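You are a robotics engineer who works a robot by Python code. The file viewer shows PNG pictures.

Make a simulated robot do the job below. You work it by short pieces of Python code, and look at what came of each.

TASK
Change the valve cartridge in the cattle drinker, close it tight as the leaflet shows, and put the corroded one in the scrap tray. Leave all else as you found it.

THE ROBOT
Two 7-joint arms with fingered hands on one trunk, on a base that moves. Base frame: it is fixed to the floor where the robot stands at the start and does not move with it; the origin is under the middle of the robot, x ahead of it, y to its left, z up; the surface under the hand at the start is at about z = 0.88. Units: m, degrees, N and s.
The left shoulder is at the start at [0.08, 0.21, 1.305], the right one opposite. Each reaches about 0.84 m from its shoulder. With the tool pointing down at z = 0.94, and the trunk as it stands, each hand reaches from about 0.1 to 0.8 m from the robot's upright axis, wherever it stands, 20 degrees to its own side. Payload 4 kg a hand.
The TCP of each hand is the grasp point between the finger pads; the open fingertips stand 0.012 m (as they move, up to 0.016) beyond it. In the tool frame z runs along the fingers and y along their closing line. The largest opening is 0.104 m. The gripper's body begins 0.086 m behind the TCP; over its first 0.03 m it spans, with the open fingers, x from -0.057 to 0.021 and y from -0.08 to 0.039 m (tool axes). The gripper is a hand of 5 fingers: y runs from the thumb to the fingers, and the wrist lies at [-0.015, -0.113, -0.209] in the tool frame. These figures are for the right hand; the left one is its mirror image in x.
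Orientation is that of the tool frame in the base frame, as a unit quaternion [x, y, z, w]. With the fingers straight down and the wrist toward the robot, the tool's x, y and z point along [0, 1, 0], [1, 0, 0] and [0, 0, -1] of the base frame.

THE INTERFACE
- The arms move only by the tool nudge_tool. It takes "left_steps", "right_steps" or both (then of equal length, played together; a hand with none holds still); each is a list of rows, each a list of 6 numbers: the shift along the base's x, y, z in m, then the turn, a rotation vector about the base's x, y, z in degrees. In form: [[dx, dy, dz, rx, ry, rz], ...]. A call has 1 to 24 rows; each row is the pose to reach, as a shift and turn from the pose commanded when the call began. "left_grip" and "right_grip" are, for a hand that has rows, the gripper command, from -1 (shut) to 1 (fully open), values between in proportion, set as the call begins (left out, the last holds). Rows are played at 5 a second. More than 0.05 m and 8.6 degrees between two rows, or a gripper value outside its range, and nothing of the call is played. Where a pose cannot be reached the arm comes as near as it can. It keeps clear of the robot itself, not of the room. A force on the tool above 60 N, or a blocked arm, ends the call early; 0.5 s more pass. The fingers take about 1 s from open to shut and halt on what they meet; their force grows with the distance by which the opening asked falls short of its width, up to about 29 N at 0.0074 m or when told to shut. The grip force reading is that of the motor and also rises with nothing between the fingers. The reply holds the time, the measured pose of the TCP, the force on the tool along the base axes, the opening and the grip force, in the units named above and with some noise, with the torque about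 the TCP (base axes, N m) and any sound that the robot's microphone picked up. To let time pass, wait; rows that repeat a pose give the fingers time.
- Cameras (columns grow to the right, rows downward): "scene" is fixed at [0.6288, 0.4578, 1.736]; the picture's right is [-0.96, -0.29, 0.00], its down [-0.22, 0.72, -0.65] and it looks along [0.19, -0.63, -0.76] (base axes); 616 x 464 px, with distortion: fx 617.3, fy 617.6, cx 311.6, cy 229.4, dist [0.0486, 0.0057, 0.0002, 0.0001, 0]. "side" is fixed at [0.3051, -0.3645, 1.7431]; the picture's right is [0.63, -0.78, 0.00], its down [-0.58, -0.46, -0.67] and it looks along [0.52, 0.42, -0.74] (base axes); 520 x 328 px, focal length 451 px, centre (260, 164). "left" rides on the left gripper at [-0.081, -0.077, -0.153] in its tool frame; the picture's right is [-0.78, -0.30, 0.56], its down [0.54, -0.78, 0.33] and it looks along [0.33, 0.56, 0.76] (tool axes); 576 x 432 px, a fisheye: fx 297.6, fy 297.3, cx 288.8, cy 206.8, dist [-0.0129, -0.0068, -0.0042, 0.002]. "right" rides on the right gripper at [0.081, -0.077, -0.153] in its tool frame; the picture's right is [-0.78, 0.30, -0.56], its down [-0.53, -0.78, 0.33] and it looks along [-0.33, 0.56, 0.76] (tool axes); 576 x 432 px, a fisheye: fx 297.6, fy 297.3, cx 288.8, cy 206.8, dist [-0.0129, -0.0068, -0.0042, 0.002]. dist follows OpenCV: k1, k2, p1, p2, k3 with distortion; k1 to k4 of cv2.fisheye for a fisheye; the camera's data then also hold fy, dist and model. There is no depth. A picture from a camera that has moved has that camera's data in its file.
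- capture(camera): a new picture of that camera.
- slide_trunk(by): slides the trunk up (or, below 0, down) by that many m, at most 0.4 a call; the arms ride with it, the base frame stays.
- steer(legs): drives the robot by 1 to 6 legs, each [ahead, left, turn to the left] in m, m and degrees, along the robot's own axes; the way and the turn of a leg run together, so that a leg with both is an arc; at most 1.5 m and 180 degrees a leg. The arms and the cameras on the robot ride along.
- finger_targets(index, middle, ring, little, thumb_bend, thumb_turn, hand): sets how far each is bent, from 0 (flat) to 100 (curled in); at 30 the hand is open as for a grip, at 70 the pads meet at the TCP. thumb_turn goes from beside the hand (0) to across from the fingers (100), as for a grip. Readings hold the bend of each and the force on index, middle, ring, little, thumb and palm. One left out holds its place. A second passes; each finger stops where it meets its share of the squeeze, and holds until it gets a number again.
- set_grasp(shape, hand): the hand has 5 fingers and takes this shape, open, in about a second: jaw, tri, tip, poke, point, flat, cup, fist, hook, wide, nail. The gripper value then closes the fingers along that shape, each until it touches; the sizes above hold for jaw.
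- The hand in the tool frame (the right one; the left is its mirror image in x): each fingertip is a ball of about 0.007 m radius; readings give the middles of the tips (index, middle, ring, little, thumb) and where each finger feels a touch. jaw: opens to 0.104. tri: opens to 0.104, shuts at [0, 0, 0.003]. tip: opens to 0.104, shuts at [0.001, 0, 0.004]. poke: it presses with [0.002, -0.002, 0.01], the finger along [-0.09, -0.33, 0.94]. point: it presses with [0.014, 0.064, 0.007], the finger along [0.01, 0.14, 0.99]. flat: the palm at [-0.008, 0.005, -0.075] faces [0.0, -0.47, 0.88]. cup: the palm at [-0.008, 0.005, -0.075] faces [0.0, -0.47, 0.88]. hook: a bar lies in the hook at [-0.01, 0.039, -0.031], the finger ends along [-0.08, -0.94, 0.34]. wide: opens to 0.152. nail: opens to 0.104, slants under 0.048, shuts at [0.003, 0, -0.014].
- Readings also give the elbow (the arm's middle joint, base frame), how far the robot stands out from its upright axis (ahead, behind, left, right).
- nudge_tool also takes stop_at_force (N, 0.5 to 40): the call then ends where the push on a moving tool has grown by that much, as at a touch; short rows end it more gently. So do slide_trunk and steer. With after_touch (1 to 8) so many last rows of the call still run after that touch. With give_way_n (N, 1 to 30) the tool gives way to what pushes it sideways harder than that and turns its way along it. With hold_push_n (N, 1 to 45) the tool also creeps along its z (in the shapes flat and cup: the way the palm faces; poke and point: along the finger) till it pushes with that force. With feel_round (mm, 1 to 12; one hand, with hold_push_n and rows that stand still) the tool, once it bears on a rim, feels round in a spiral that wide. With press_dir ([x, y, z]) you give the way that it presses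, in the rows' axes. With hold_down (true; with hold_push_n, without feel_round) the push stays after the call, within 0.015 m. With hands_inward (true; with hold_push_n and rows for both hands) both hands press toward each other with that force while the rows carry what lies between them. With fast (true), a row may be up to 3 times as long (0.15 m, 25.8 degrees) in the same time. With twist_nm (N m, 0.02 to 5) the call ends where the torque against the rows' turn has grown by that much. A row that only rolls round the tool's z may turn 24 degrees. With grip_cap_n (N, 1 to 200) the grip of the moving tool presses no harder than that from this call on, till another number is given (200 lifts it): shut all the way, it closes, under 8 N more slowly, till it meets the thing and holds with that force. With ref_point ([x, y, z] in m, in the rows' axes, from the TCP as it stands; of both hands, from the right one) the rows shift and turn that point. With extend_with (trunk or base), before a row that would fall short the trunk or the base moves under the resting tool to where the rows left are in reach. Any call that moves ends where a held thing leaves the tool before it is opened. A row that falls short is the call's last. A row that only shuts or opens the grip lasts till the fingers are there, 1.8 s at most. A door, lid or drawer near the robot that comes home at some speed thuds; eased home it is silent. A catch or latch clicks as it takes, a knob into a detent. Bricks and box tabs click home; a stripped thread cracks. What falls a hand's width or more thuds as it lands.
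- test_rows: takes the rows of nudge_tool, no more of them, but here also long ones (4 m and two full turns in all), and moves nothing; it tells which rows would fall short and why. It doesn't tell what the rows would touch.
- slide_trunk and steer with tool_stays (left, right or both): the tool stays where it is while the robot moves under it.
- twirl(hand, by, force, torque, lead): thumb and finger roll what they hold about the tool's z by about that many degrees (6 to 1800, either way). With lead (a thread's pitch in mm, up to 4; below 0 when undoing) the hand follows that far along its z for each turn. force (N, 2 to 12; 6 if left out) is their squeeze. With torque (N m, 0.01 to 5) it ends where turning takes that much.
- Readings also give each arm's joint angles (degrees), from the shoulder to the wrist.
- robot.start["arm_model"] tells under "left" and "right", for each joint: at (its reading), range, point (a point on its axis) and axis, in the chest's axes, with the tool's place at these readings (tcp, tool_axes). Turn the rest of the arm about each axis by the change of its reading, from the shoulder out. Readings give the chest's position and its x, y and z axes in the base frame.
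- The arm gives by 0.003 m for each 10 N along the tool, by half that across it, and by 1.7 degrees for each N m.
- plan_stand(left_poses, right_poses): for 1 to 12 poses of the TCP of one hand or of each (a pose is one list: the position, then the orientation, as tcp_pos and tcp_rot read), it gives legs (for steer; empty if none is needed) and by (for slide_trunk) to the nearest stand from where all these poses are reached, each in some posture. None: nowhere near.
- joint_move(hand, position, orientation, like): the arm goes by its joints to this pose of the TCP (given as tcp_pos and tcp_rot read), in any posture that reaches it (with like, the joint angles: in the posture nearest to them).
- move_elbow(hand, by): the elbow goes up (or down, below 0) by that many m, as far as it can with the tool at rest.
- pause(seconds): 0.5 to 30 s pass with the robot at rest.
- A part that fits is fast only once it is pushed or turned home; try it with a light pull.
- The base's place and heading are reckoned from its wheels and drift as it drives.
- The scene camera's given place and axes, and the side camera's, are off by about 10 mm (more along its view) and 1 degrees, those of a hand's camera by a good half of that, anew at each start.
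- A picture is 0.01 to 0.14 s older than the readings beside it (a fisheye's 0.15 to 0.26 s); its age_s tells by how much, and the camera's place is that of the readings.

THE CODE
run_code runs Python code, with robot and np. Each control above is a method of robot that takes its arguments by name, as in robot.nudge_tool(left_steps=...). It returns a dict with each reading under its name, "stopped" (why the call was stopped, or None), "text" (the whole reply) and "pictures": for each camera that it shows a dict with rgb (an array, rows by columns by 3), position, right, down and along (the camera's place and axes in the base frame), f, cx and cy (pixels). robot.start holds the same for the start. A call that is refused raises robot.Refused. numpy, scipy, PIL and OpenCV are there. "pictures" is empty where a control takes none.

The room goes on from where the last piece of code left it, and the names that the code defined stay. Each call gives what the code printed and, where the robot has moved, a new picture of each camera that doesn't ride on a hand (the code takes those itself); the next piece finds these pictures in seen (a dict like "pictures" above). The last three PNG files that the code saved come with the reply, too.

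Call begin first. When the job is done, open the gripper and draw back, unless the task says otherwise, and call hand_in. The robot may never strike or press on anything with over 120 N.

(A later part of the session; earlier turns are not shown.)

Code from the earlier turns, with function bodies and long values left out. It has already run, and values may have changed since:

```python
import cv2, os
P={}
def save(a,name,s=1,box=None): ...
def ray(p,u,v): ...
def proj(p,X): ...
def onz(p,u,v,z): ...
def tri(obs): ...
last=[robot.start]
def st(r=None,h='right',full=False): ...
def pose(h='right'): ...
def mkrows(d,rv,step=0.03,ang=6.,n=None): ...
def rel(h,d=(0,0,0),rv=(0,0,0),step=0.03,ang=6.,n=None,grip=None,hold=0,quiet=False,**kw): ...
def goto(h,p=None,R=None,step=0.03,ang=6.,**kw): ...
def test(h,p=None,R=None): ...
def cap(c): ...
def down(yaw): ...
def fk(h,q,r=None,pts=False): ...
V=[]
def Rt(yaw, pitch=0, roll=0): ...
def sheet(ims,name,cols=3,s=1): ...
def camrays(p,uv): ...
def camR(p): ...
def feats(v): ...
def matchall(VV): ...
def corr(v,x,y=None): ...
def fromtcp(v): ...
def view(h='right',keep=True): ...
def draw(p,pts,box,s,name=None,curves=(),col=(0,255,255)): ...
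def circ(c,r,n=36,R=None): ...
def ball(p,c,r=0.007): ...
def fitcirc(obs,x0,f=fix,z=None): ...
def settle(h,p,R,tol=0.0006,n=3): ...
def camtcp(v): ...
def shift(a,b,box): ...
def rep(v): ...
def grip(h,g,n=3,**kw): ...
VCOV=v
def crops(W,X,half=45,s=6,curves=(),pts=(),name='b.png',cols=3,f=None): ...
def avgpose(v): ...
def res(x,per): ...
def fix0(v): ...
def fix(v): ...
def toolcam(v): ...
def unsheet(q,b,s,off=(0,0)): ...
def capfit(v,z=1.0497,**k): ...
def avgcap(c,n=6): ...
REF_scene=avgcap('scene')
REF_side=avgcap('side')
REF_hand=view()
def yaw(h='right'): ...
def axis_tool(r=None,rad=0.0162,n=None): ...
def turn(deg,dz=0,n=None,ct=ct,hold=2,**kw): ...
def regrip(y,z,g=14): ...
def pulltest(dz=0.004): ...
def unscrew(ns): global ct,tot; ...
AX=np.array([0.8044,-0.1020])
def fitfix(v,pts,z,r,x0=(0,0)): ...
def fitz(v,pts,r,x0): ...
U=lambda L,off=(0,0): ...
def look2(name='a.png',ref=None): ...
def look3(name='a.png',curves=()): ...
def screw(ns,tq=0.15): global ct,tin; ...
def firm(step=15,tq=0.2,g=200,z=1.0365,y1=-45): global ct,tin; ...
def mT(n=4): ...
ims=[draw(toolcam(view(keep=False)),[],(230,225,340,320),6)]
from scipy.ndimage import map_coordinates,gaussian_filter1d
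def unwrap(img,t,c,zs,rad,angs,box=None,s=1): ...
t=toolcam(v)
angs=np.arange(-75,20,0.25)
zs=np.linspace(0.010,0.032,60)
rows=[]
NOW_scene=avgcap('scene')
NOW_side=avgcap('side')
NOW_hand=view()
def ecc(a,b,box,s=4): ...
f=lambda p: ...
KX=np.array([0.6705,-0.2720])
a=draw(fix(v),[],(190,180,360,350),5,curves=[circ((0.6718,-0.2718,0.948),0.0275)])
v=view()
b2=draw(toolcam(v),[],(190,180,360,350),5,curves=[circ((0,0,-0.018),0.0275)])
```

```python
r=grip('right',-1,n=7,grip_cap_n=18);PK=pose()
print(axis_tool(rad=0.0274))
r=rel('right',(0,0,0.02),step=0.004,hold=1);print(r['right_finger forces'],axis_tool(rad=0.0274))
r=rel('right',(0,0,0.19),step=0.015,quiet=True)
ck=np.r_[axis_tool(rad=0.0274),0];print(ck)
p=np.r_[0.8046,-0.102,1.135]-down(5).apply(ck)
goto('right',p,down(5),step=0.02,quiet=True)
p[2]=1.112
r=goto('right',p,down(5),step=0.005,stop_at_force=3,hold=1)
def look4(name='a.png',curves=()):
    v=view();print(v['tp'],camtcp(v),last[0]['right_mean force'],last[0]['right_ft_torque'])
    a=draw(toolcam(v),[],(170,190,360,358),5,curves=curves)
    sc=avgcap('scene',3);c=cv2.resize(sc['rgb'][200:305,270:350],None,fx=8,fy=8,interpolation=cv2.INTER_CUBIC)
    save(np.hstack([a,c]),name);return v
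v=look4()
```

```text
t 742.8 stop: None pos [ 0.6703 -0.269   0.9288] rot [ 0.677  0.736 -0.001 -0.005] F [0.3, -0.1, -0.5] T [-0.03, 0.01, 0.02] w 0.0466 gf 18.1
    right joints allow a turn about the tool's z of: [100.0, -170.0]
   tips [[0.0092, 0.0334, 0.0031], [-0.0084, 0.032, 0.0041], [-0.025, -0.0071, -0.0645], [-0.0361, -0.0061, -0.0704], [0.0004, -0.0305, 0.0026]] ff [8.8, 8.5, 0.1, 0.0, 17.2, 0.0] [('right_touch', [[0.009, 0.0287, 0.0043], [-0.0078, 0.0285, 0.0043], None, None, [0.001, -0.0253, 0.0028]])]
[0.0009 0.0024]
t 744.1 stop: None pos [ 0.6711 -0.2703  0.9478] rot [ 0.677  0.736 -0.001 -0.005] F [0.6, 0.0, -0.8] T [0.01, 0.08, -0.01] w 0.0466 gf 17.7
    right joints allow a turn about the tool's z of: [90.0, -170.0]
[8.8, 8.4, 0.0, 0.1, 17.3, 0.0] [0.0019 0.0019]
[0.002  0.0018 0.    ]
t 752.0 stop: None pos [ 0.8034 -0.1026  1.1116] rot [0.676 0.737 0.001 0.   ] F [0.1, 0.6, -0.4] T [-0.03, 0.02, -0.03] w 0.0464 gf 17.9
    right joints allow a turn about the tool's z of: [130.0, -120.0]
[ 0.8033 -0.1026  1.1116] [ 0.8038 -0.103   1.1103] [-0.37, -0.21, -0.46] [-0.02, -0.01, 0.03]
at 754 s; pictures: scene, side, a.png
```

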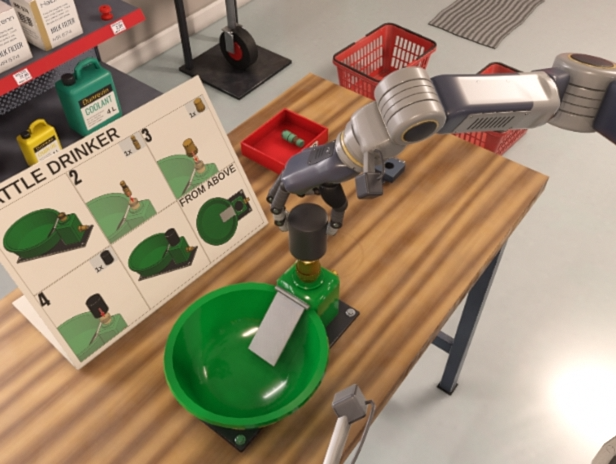

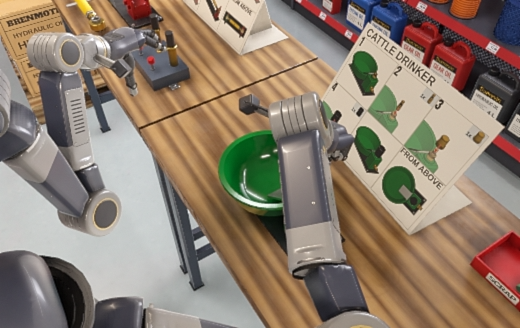

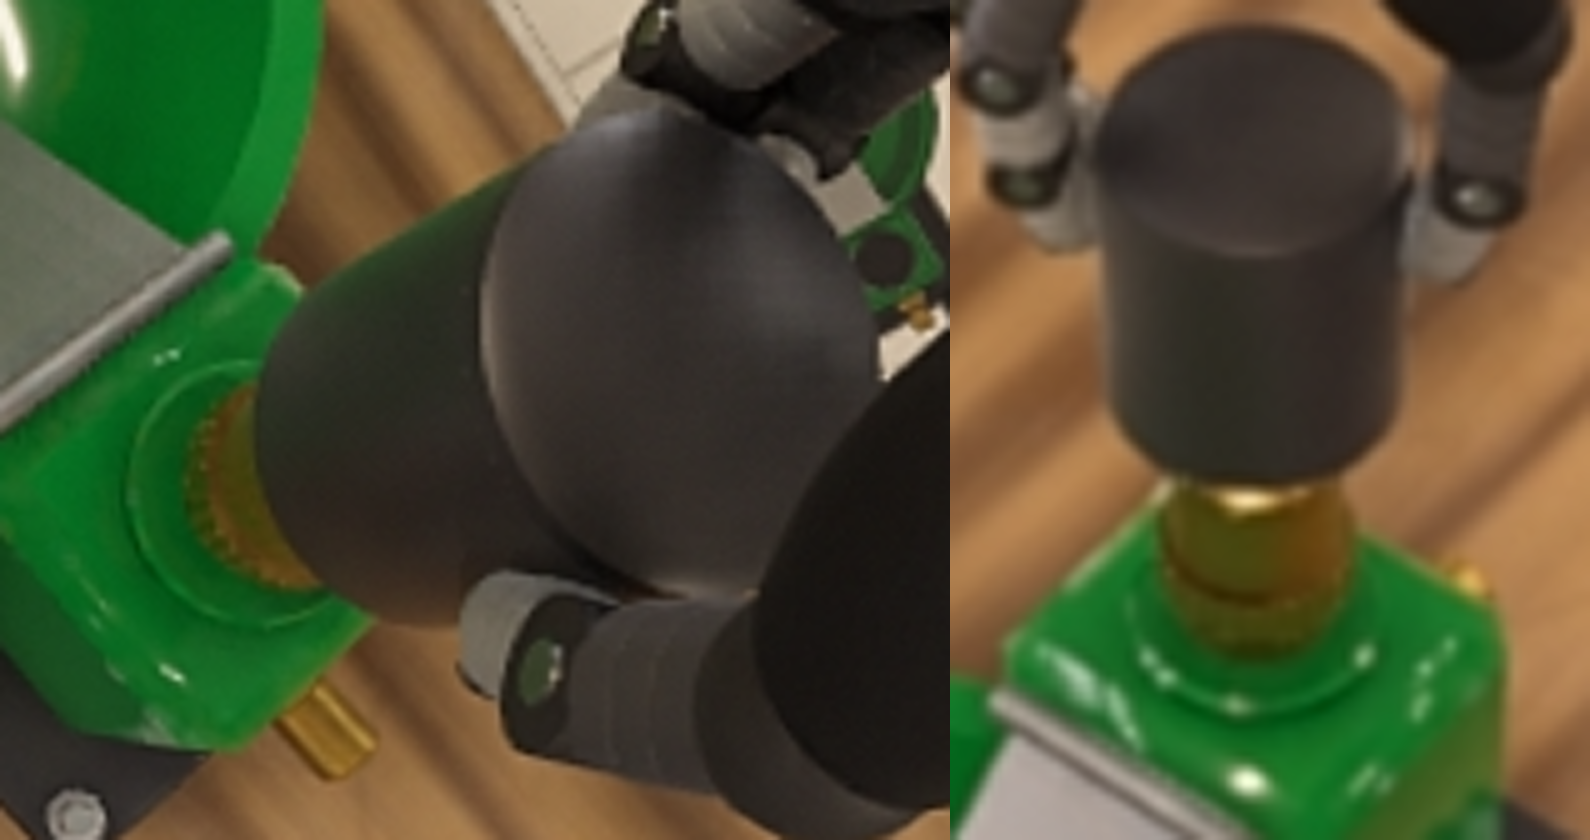

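```python
r=goto('right',(0.8028,-0.1028,1.0525),down(5),step=0.004,stop_at_force=3,hold=2)
v=look4()
sheet([draw(toolcam(w),[],(170,190,360,358),4.5) for w in (v,V[10])],'b.png',2)
print(V[10]['tp'],camtcp(V[10]))
print('housing',ecc(V[10],v,(170,215,215,300)),'cover',ecc(V[10],v,(255,235,290,290)))
```

```text
t 757.6 stop: None pos [ 0.8047 -0.103   1.0522] rot [ 0.675  0.738 -0.002  0.   ] F [0.1, -0.2, 0.3] T [0.0, 0.04, 0.02] w 0.0469 gf 18.0
    right joints allow a turn about the tool's z of: [140.0, -120.0]
[ 0.8047 -0.1031  1.0523] [ 0.805  -0.1033  1.0519] [0.13, 0.05, -0.42] [0.02, -0.01, 0.0]
[ 0.8024 -0.1029  1.0534] [ 0.8026 -0.1015  1.0533]
housing (array([-2.8634,  1.2142], dtype=float32), 0.9877) cover (array([1.8649, 0.803 ], dtype=float32), 0.9632)
at 760 s; pictures: scene, side, a.png, b.png
```

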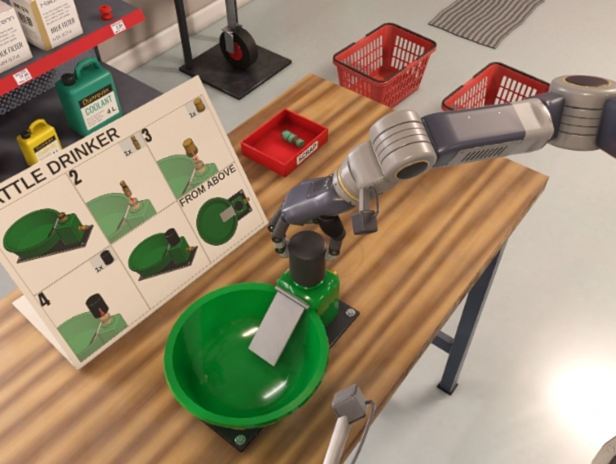

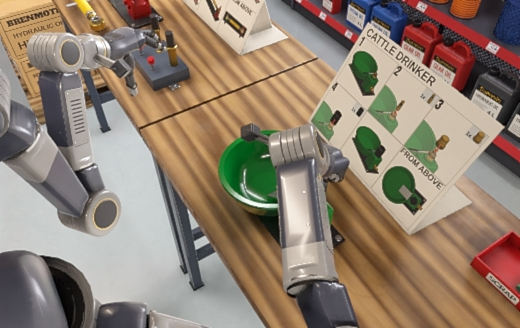

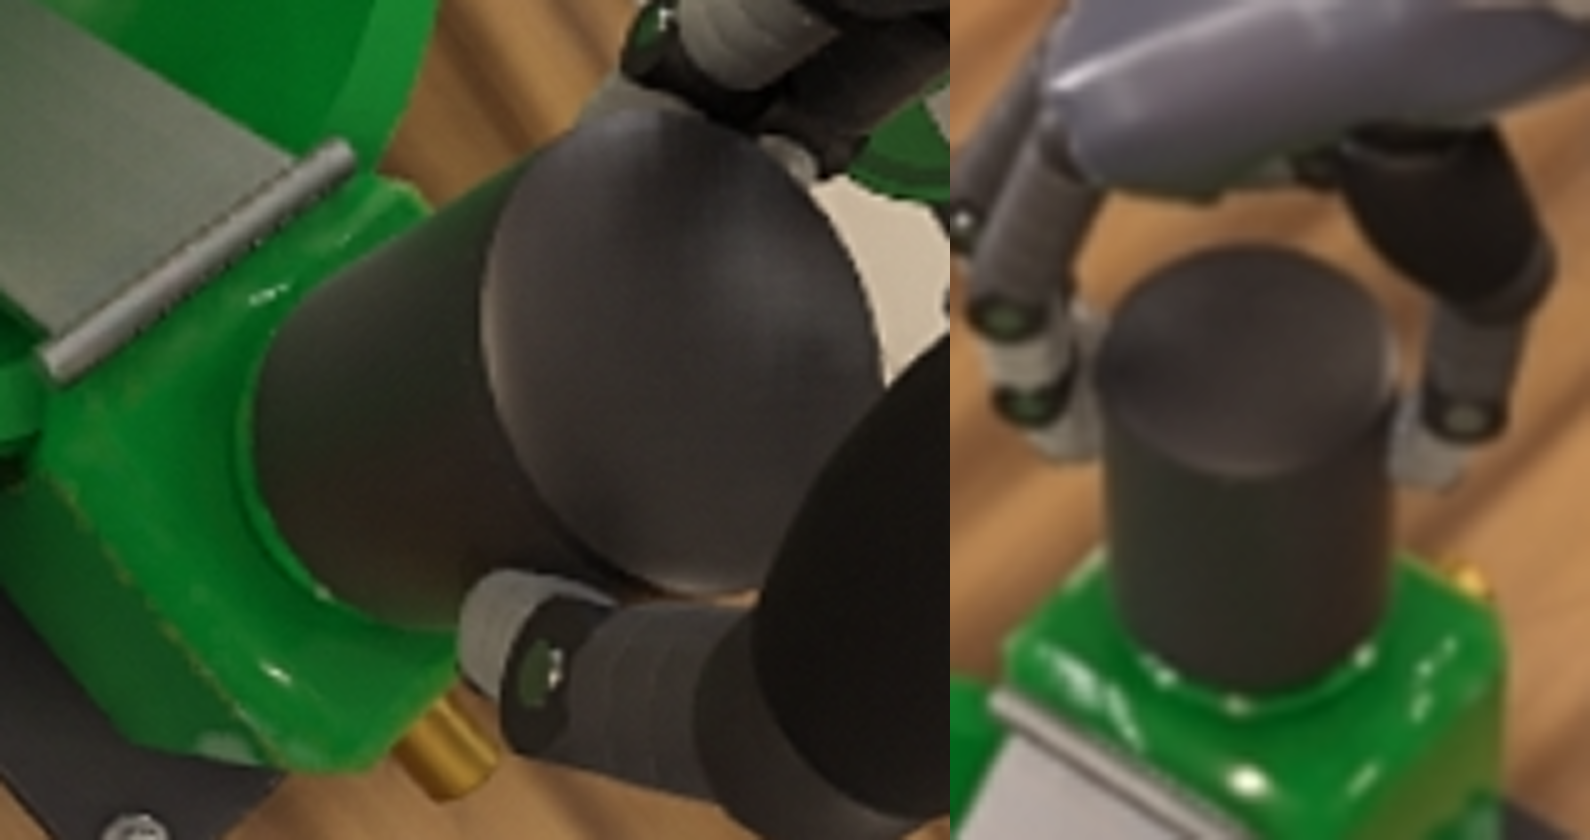

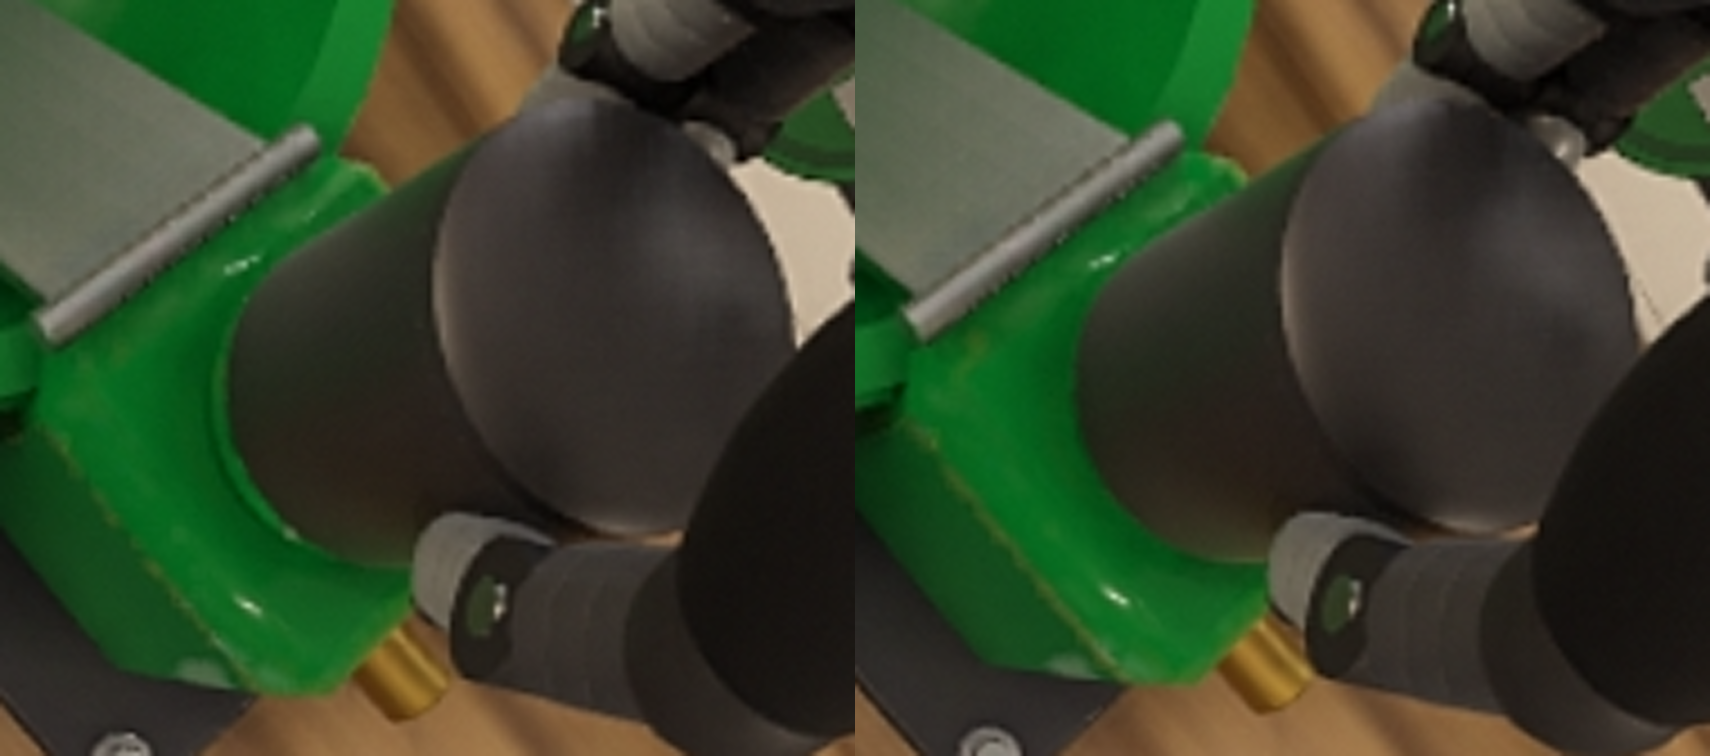

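```python
r=rel('right',(-0.0019,0.0018,-0.001),n=2,hold=2,stop_at_force=3)
v=view();print('housing',ecc(V[10],v,(170,215,215,300)),'cover',ecc(V[10],v,(255,235,290,290)))
r=rel('right',(0,0,-0.016),step=0.001,hold=2,stop_at_force=5)
v=look4()
sheet([draw(toolcam(w),[],(170,190,360,358),4.5) for w in (v,VCOV)],'b.png',2)
```

```text
t 760.8 stop: None pos [ 0.8012 -0.1023  1.0505] rot [ 0.675  0.738 -0.002  0.   ] F [0.0, 0.4, -0.3] T [-0.01, 0.03, -0.01] w 0.0465 gf 18.2
    right joints allow a turn about the tool's z of: [140.0, -130.0]
housing (array([ 2.0868, -0.3594], dtype=float32), 0.9848) cover (array([1.5651, 0.3967], dtype=float32), 0.9859)
t 764.9 stop: stopped in row 15 (right hand): the force on the tool changed by as much as was asked; the commanded pose now lies on the row's line, as far along as the tool got pos [ 0.8022 -0.1026  1.0397] rot [0.674 0.739 0.001 0.004] F [5.8, -1.6, -0.1] T [0.01, 0.0, -0.02] w 0.0465 gf 17.5
    right joints allow a turn about the tool's z of: [140.0, -130.0] | heard: snap | stopped in row 15 (right hand): the force on the tool changed by as much as was asked; the commanded pose now lies on the row's line, as far along as the tool got
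[ 0.8019 -0.1028  1.04  ] [ 0.8017 -0.1021  1.0401] [5.08, -1.15, -0.17] [-0.01, -0.04, 0.04]
at 767 s; pictures: scene, side, a.png, b.png
```

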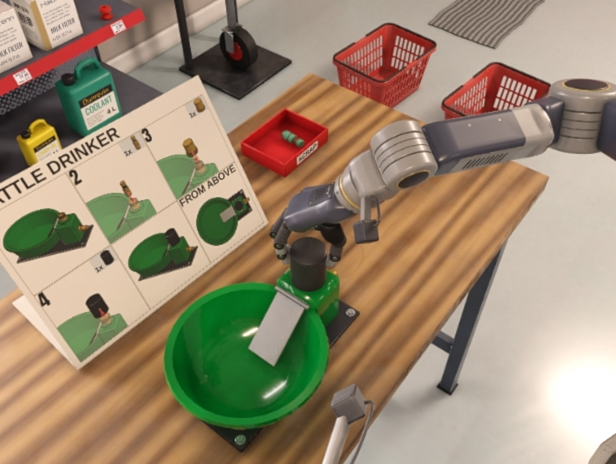

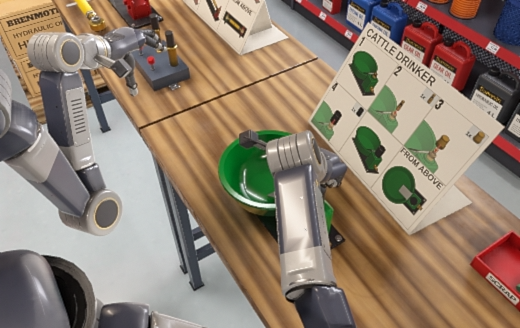

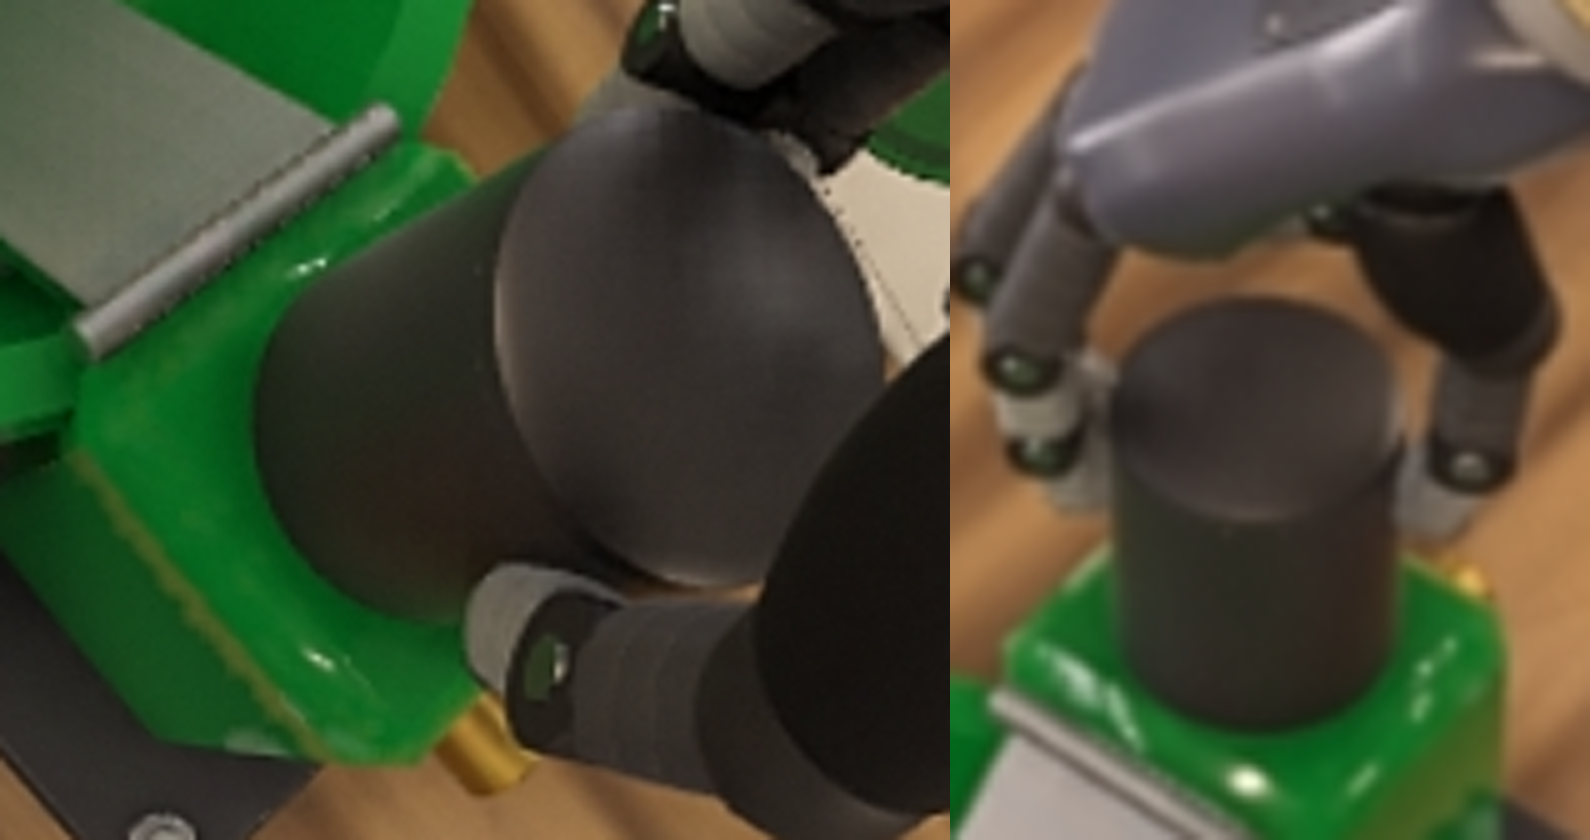

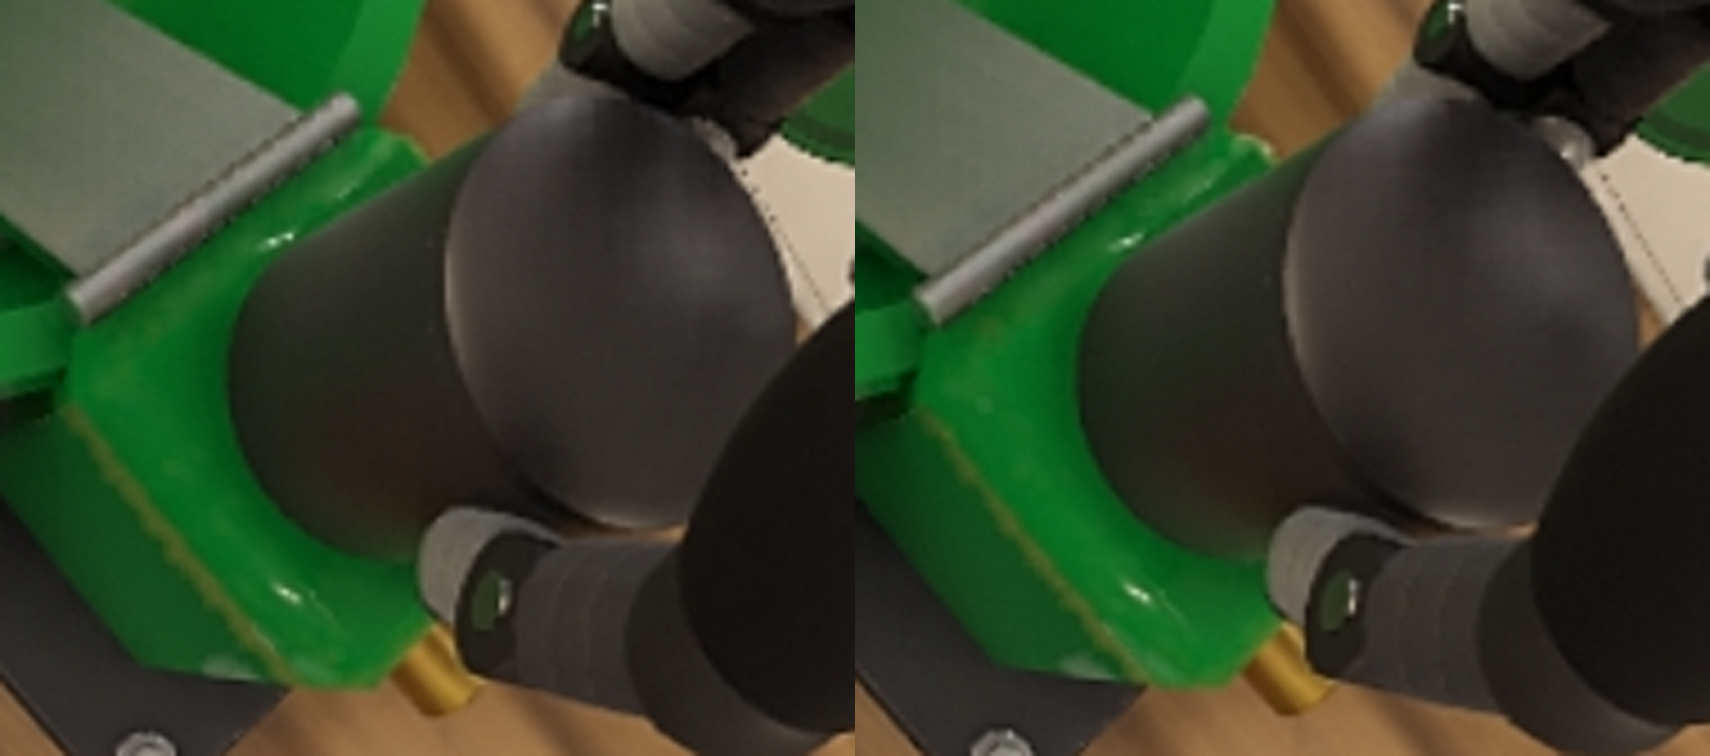

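```python
r=rel('right',(0.0015,-0.0003,0),n=1,hold=2)
r=rel('right',(0,0,-0.008),step=0.001,hold=2,stop_at_force=10)
r=grip('right',1,n=5)
r=rel('right',(0,0,0.08),step=0.01,stop_at_force=5)
goto('right',(0.74,-0.26,1.14),down(-5),quiet=True)
END_scene=avgcap('scene');END_side=avgcap('side');vh=view()
print('scene cover',ecc(P['scene'],END_scene,(286,233,331,292)),'tray',ecc(P['scene'],END_scene,(238,140,285,180)),'leaflet',ecc(P['scene'],END_scene,(100,120,230,260)))
print('side cover',ecc(P['side'],END_side,(295,178,330,215)))
f=lambda p:cv2.resize(p['rgb'][225:325,260:360],None,fx=8,fy=8,interpolation=cv2.INTER_CUBIC)
sheet([f(END_scene),f(P['scene'])],'a.png',2)
save(vh['rgb'],'b.png',2)
```

```text
t 767.6 stop: None pos [ 0.8028 -0.1034  1.0396] rot [ 0.674  0.738 -0.003  0.002] F [4.6, -0.9, 0.0] T [-0.02, -0.02, 0.11] w 0.0465 gf 17.6
    right joints allow a turn about the tool's z of: [140.0, -130.0]
t 769.5 stop: stopped in row 7 (right hand): the force on the tool changed by as much as was asked; the commanded pose now lies on the row's line, as far along as the tool got pos [ 0.8036 -0.1035  1.0382] rot [ 0.674  0.739 -0.001  0.003] F [0.9, -1.5, 2.3] T [-0.01, 0.04, 0.08] w 0.0463 gf 17.8
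    right joints allow a turn about the tool's z of: [140.0, -130.0] | stopped in row 7 (right hand): the force on the tool changed by as much as was asked; the commanded pose now lies on the row's line, as far along as the tool got
t 775.4 stop: None pos [ 0.8025 -0.1001  1.0377] rot [ 0.674  0.739 -0.001  0.003] F [0.6, 0.9, 0.5] T [-0.02, 0.02, 0.0] w 0.0974 gf 0.1
    right joints allow a turn about the tool's z of: [140.0, -130.0]
   tips [[0.0091, 0.0592, 0.0033], [-0.0079, 0.0585, 0.004], [-0.0253, -0.0068, -0.0557], [-0.0354, -0.0083, -0.0624], [-0.0005, -0.0592, 0.002]] ff [0.0, 0.0, 0.1, 0.1, 0.0, 0.0] []
t 779.2 stop: None pos [ 0.8023 -0.1015  1.1192] rot [ 0.674  0.739 -0.001  0.003] F [-0.2, 0.3, -0.5] T [0.01, -0.01, -0.03] w 0.0974 gf 0.1
    right joints allow a turn about the tool's z of: [130.0, -120.0]
scene cover (array([0.1081, 0.0151], dtype=float32), 0.9851) tray (array([0.0191, 0.0471], dtype=float32), 0.9887) leaflet (array([-0.0075,  0.0034], dtype=float32), 0.999)
side cover (array([-0.0603, -0.0364], dtype=float32), 0.9911)
at 790 s; pictures: scene, side, a.png, b.png
```

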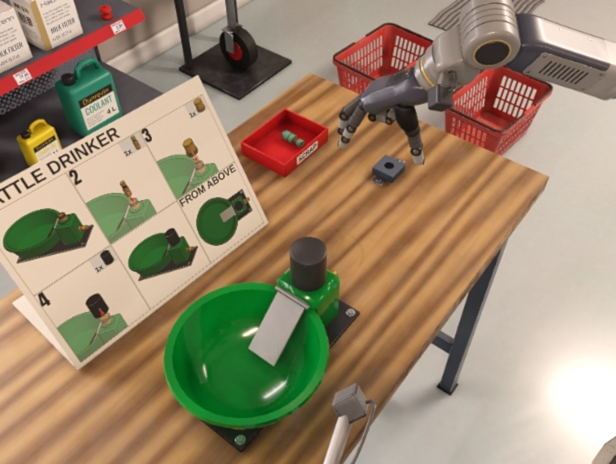

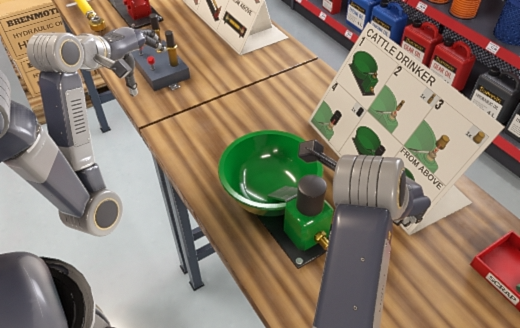

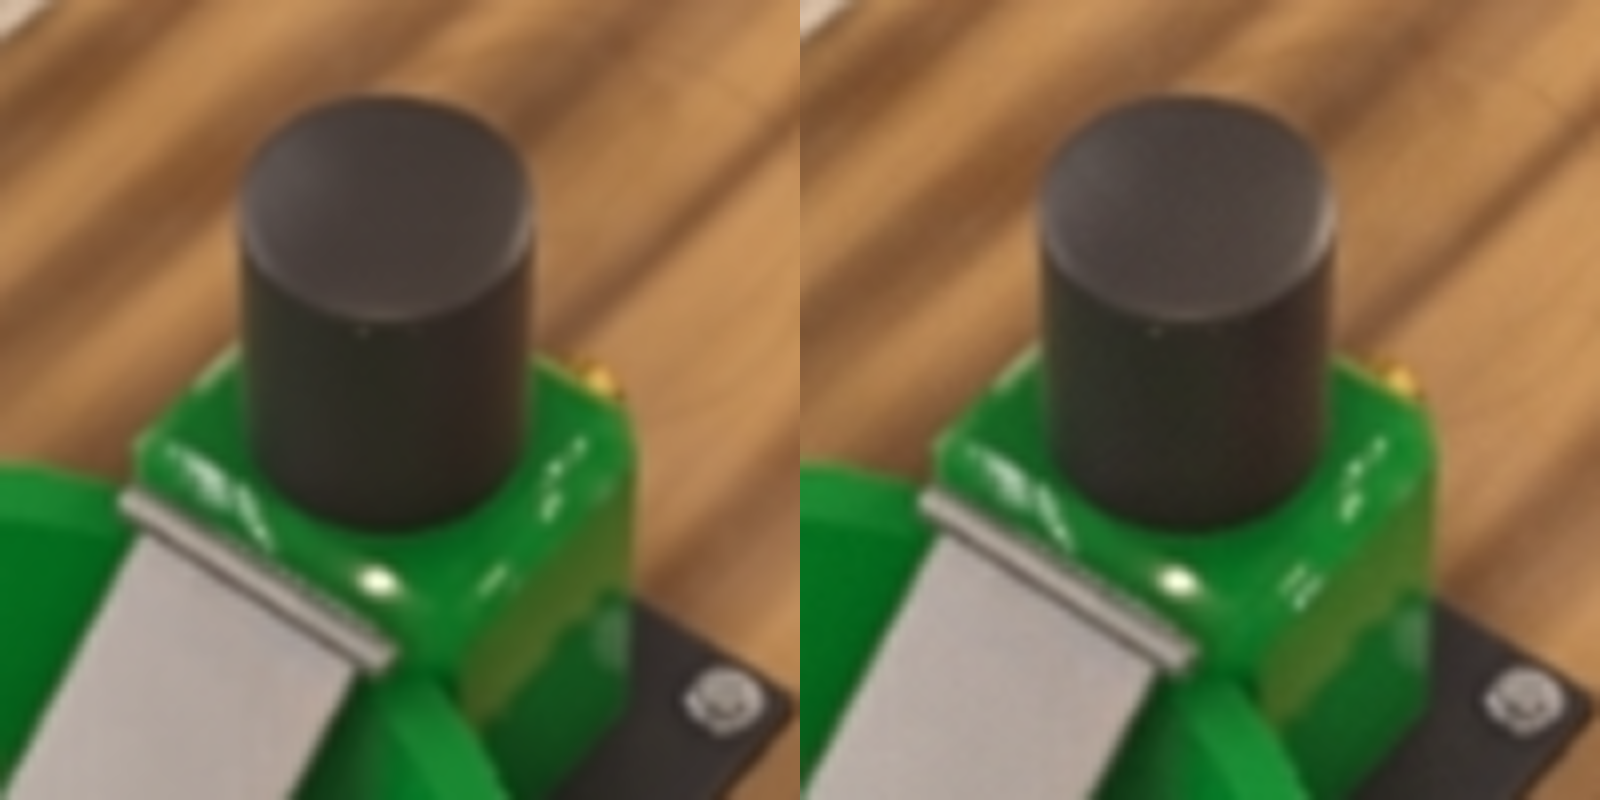

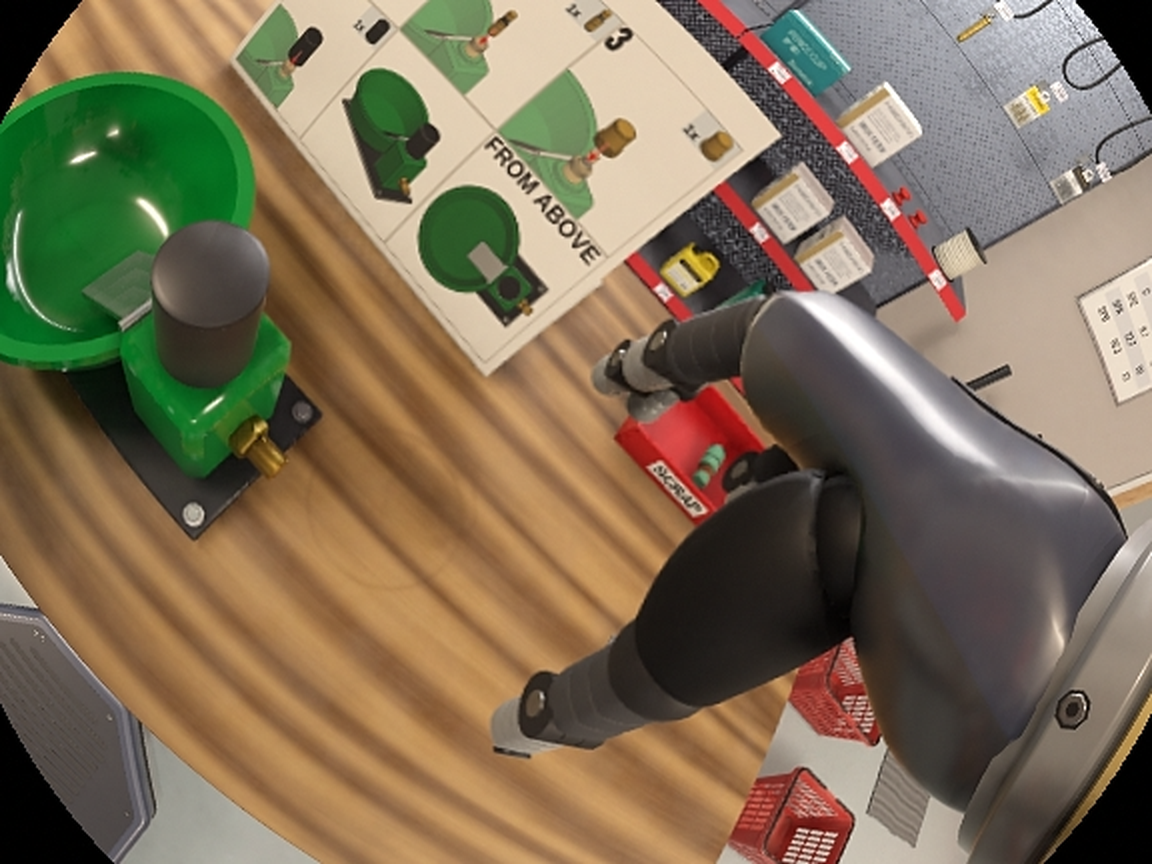

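```python
r=goto('right',(0.66,-0.33,1.2),down(-20))
r=robot.set_grasp(shape='jaw',hand='right');st(r)
r=robot.pause(seconds=2);st(r)
```

```text
t 794.6 stop: None pos [ 0.6619 -0.33    1.2004] rot [ 0.818  0.575 -0.001 -0.004] F [-0.5, 0.1, 0.4] T [0.03, -0.03, 0.01] w 0.0974 gf 0.0
    right joints allow a turn about the tool's z of: [60.0, -120.0]
t 795.6 stop: None pos [ 0.6618 -0.3299  1.2003] rot [ 0.818  0.575 -0.001 -0.004] F [-0.2, -0.1, 0.4] T [-0.01, 0.01, 0.0] w 0.099 gf 0.0
t 797.6 stop: None pos [ 0.6618 -0.3299  1.2003] rot [ 0.818  0.575 -0.001 -0.004] F [-0.1, 0.3, 0.5] T [-0.01, 0.01, -0.03] w 0.099 gf 0.1
at 798 s; pictures: scene, side
```

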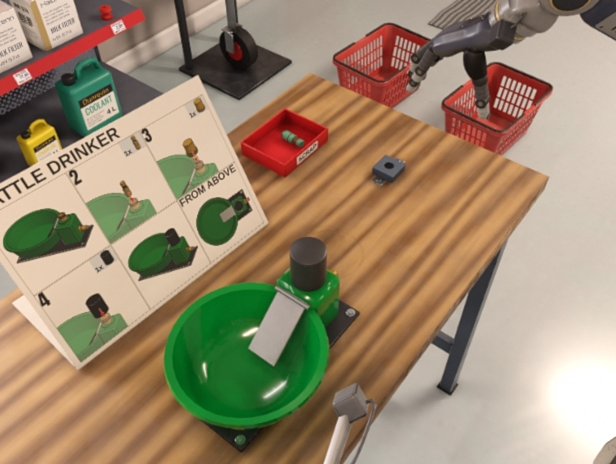

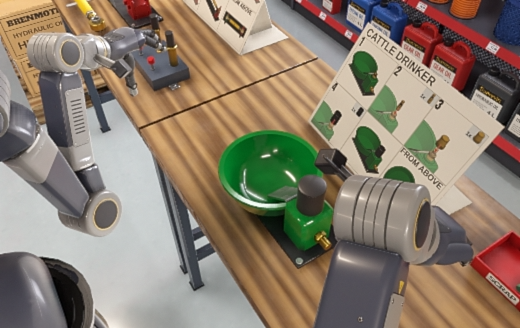

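Request:
hand_in()

```text
Handed in.
```

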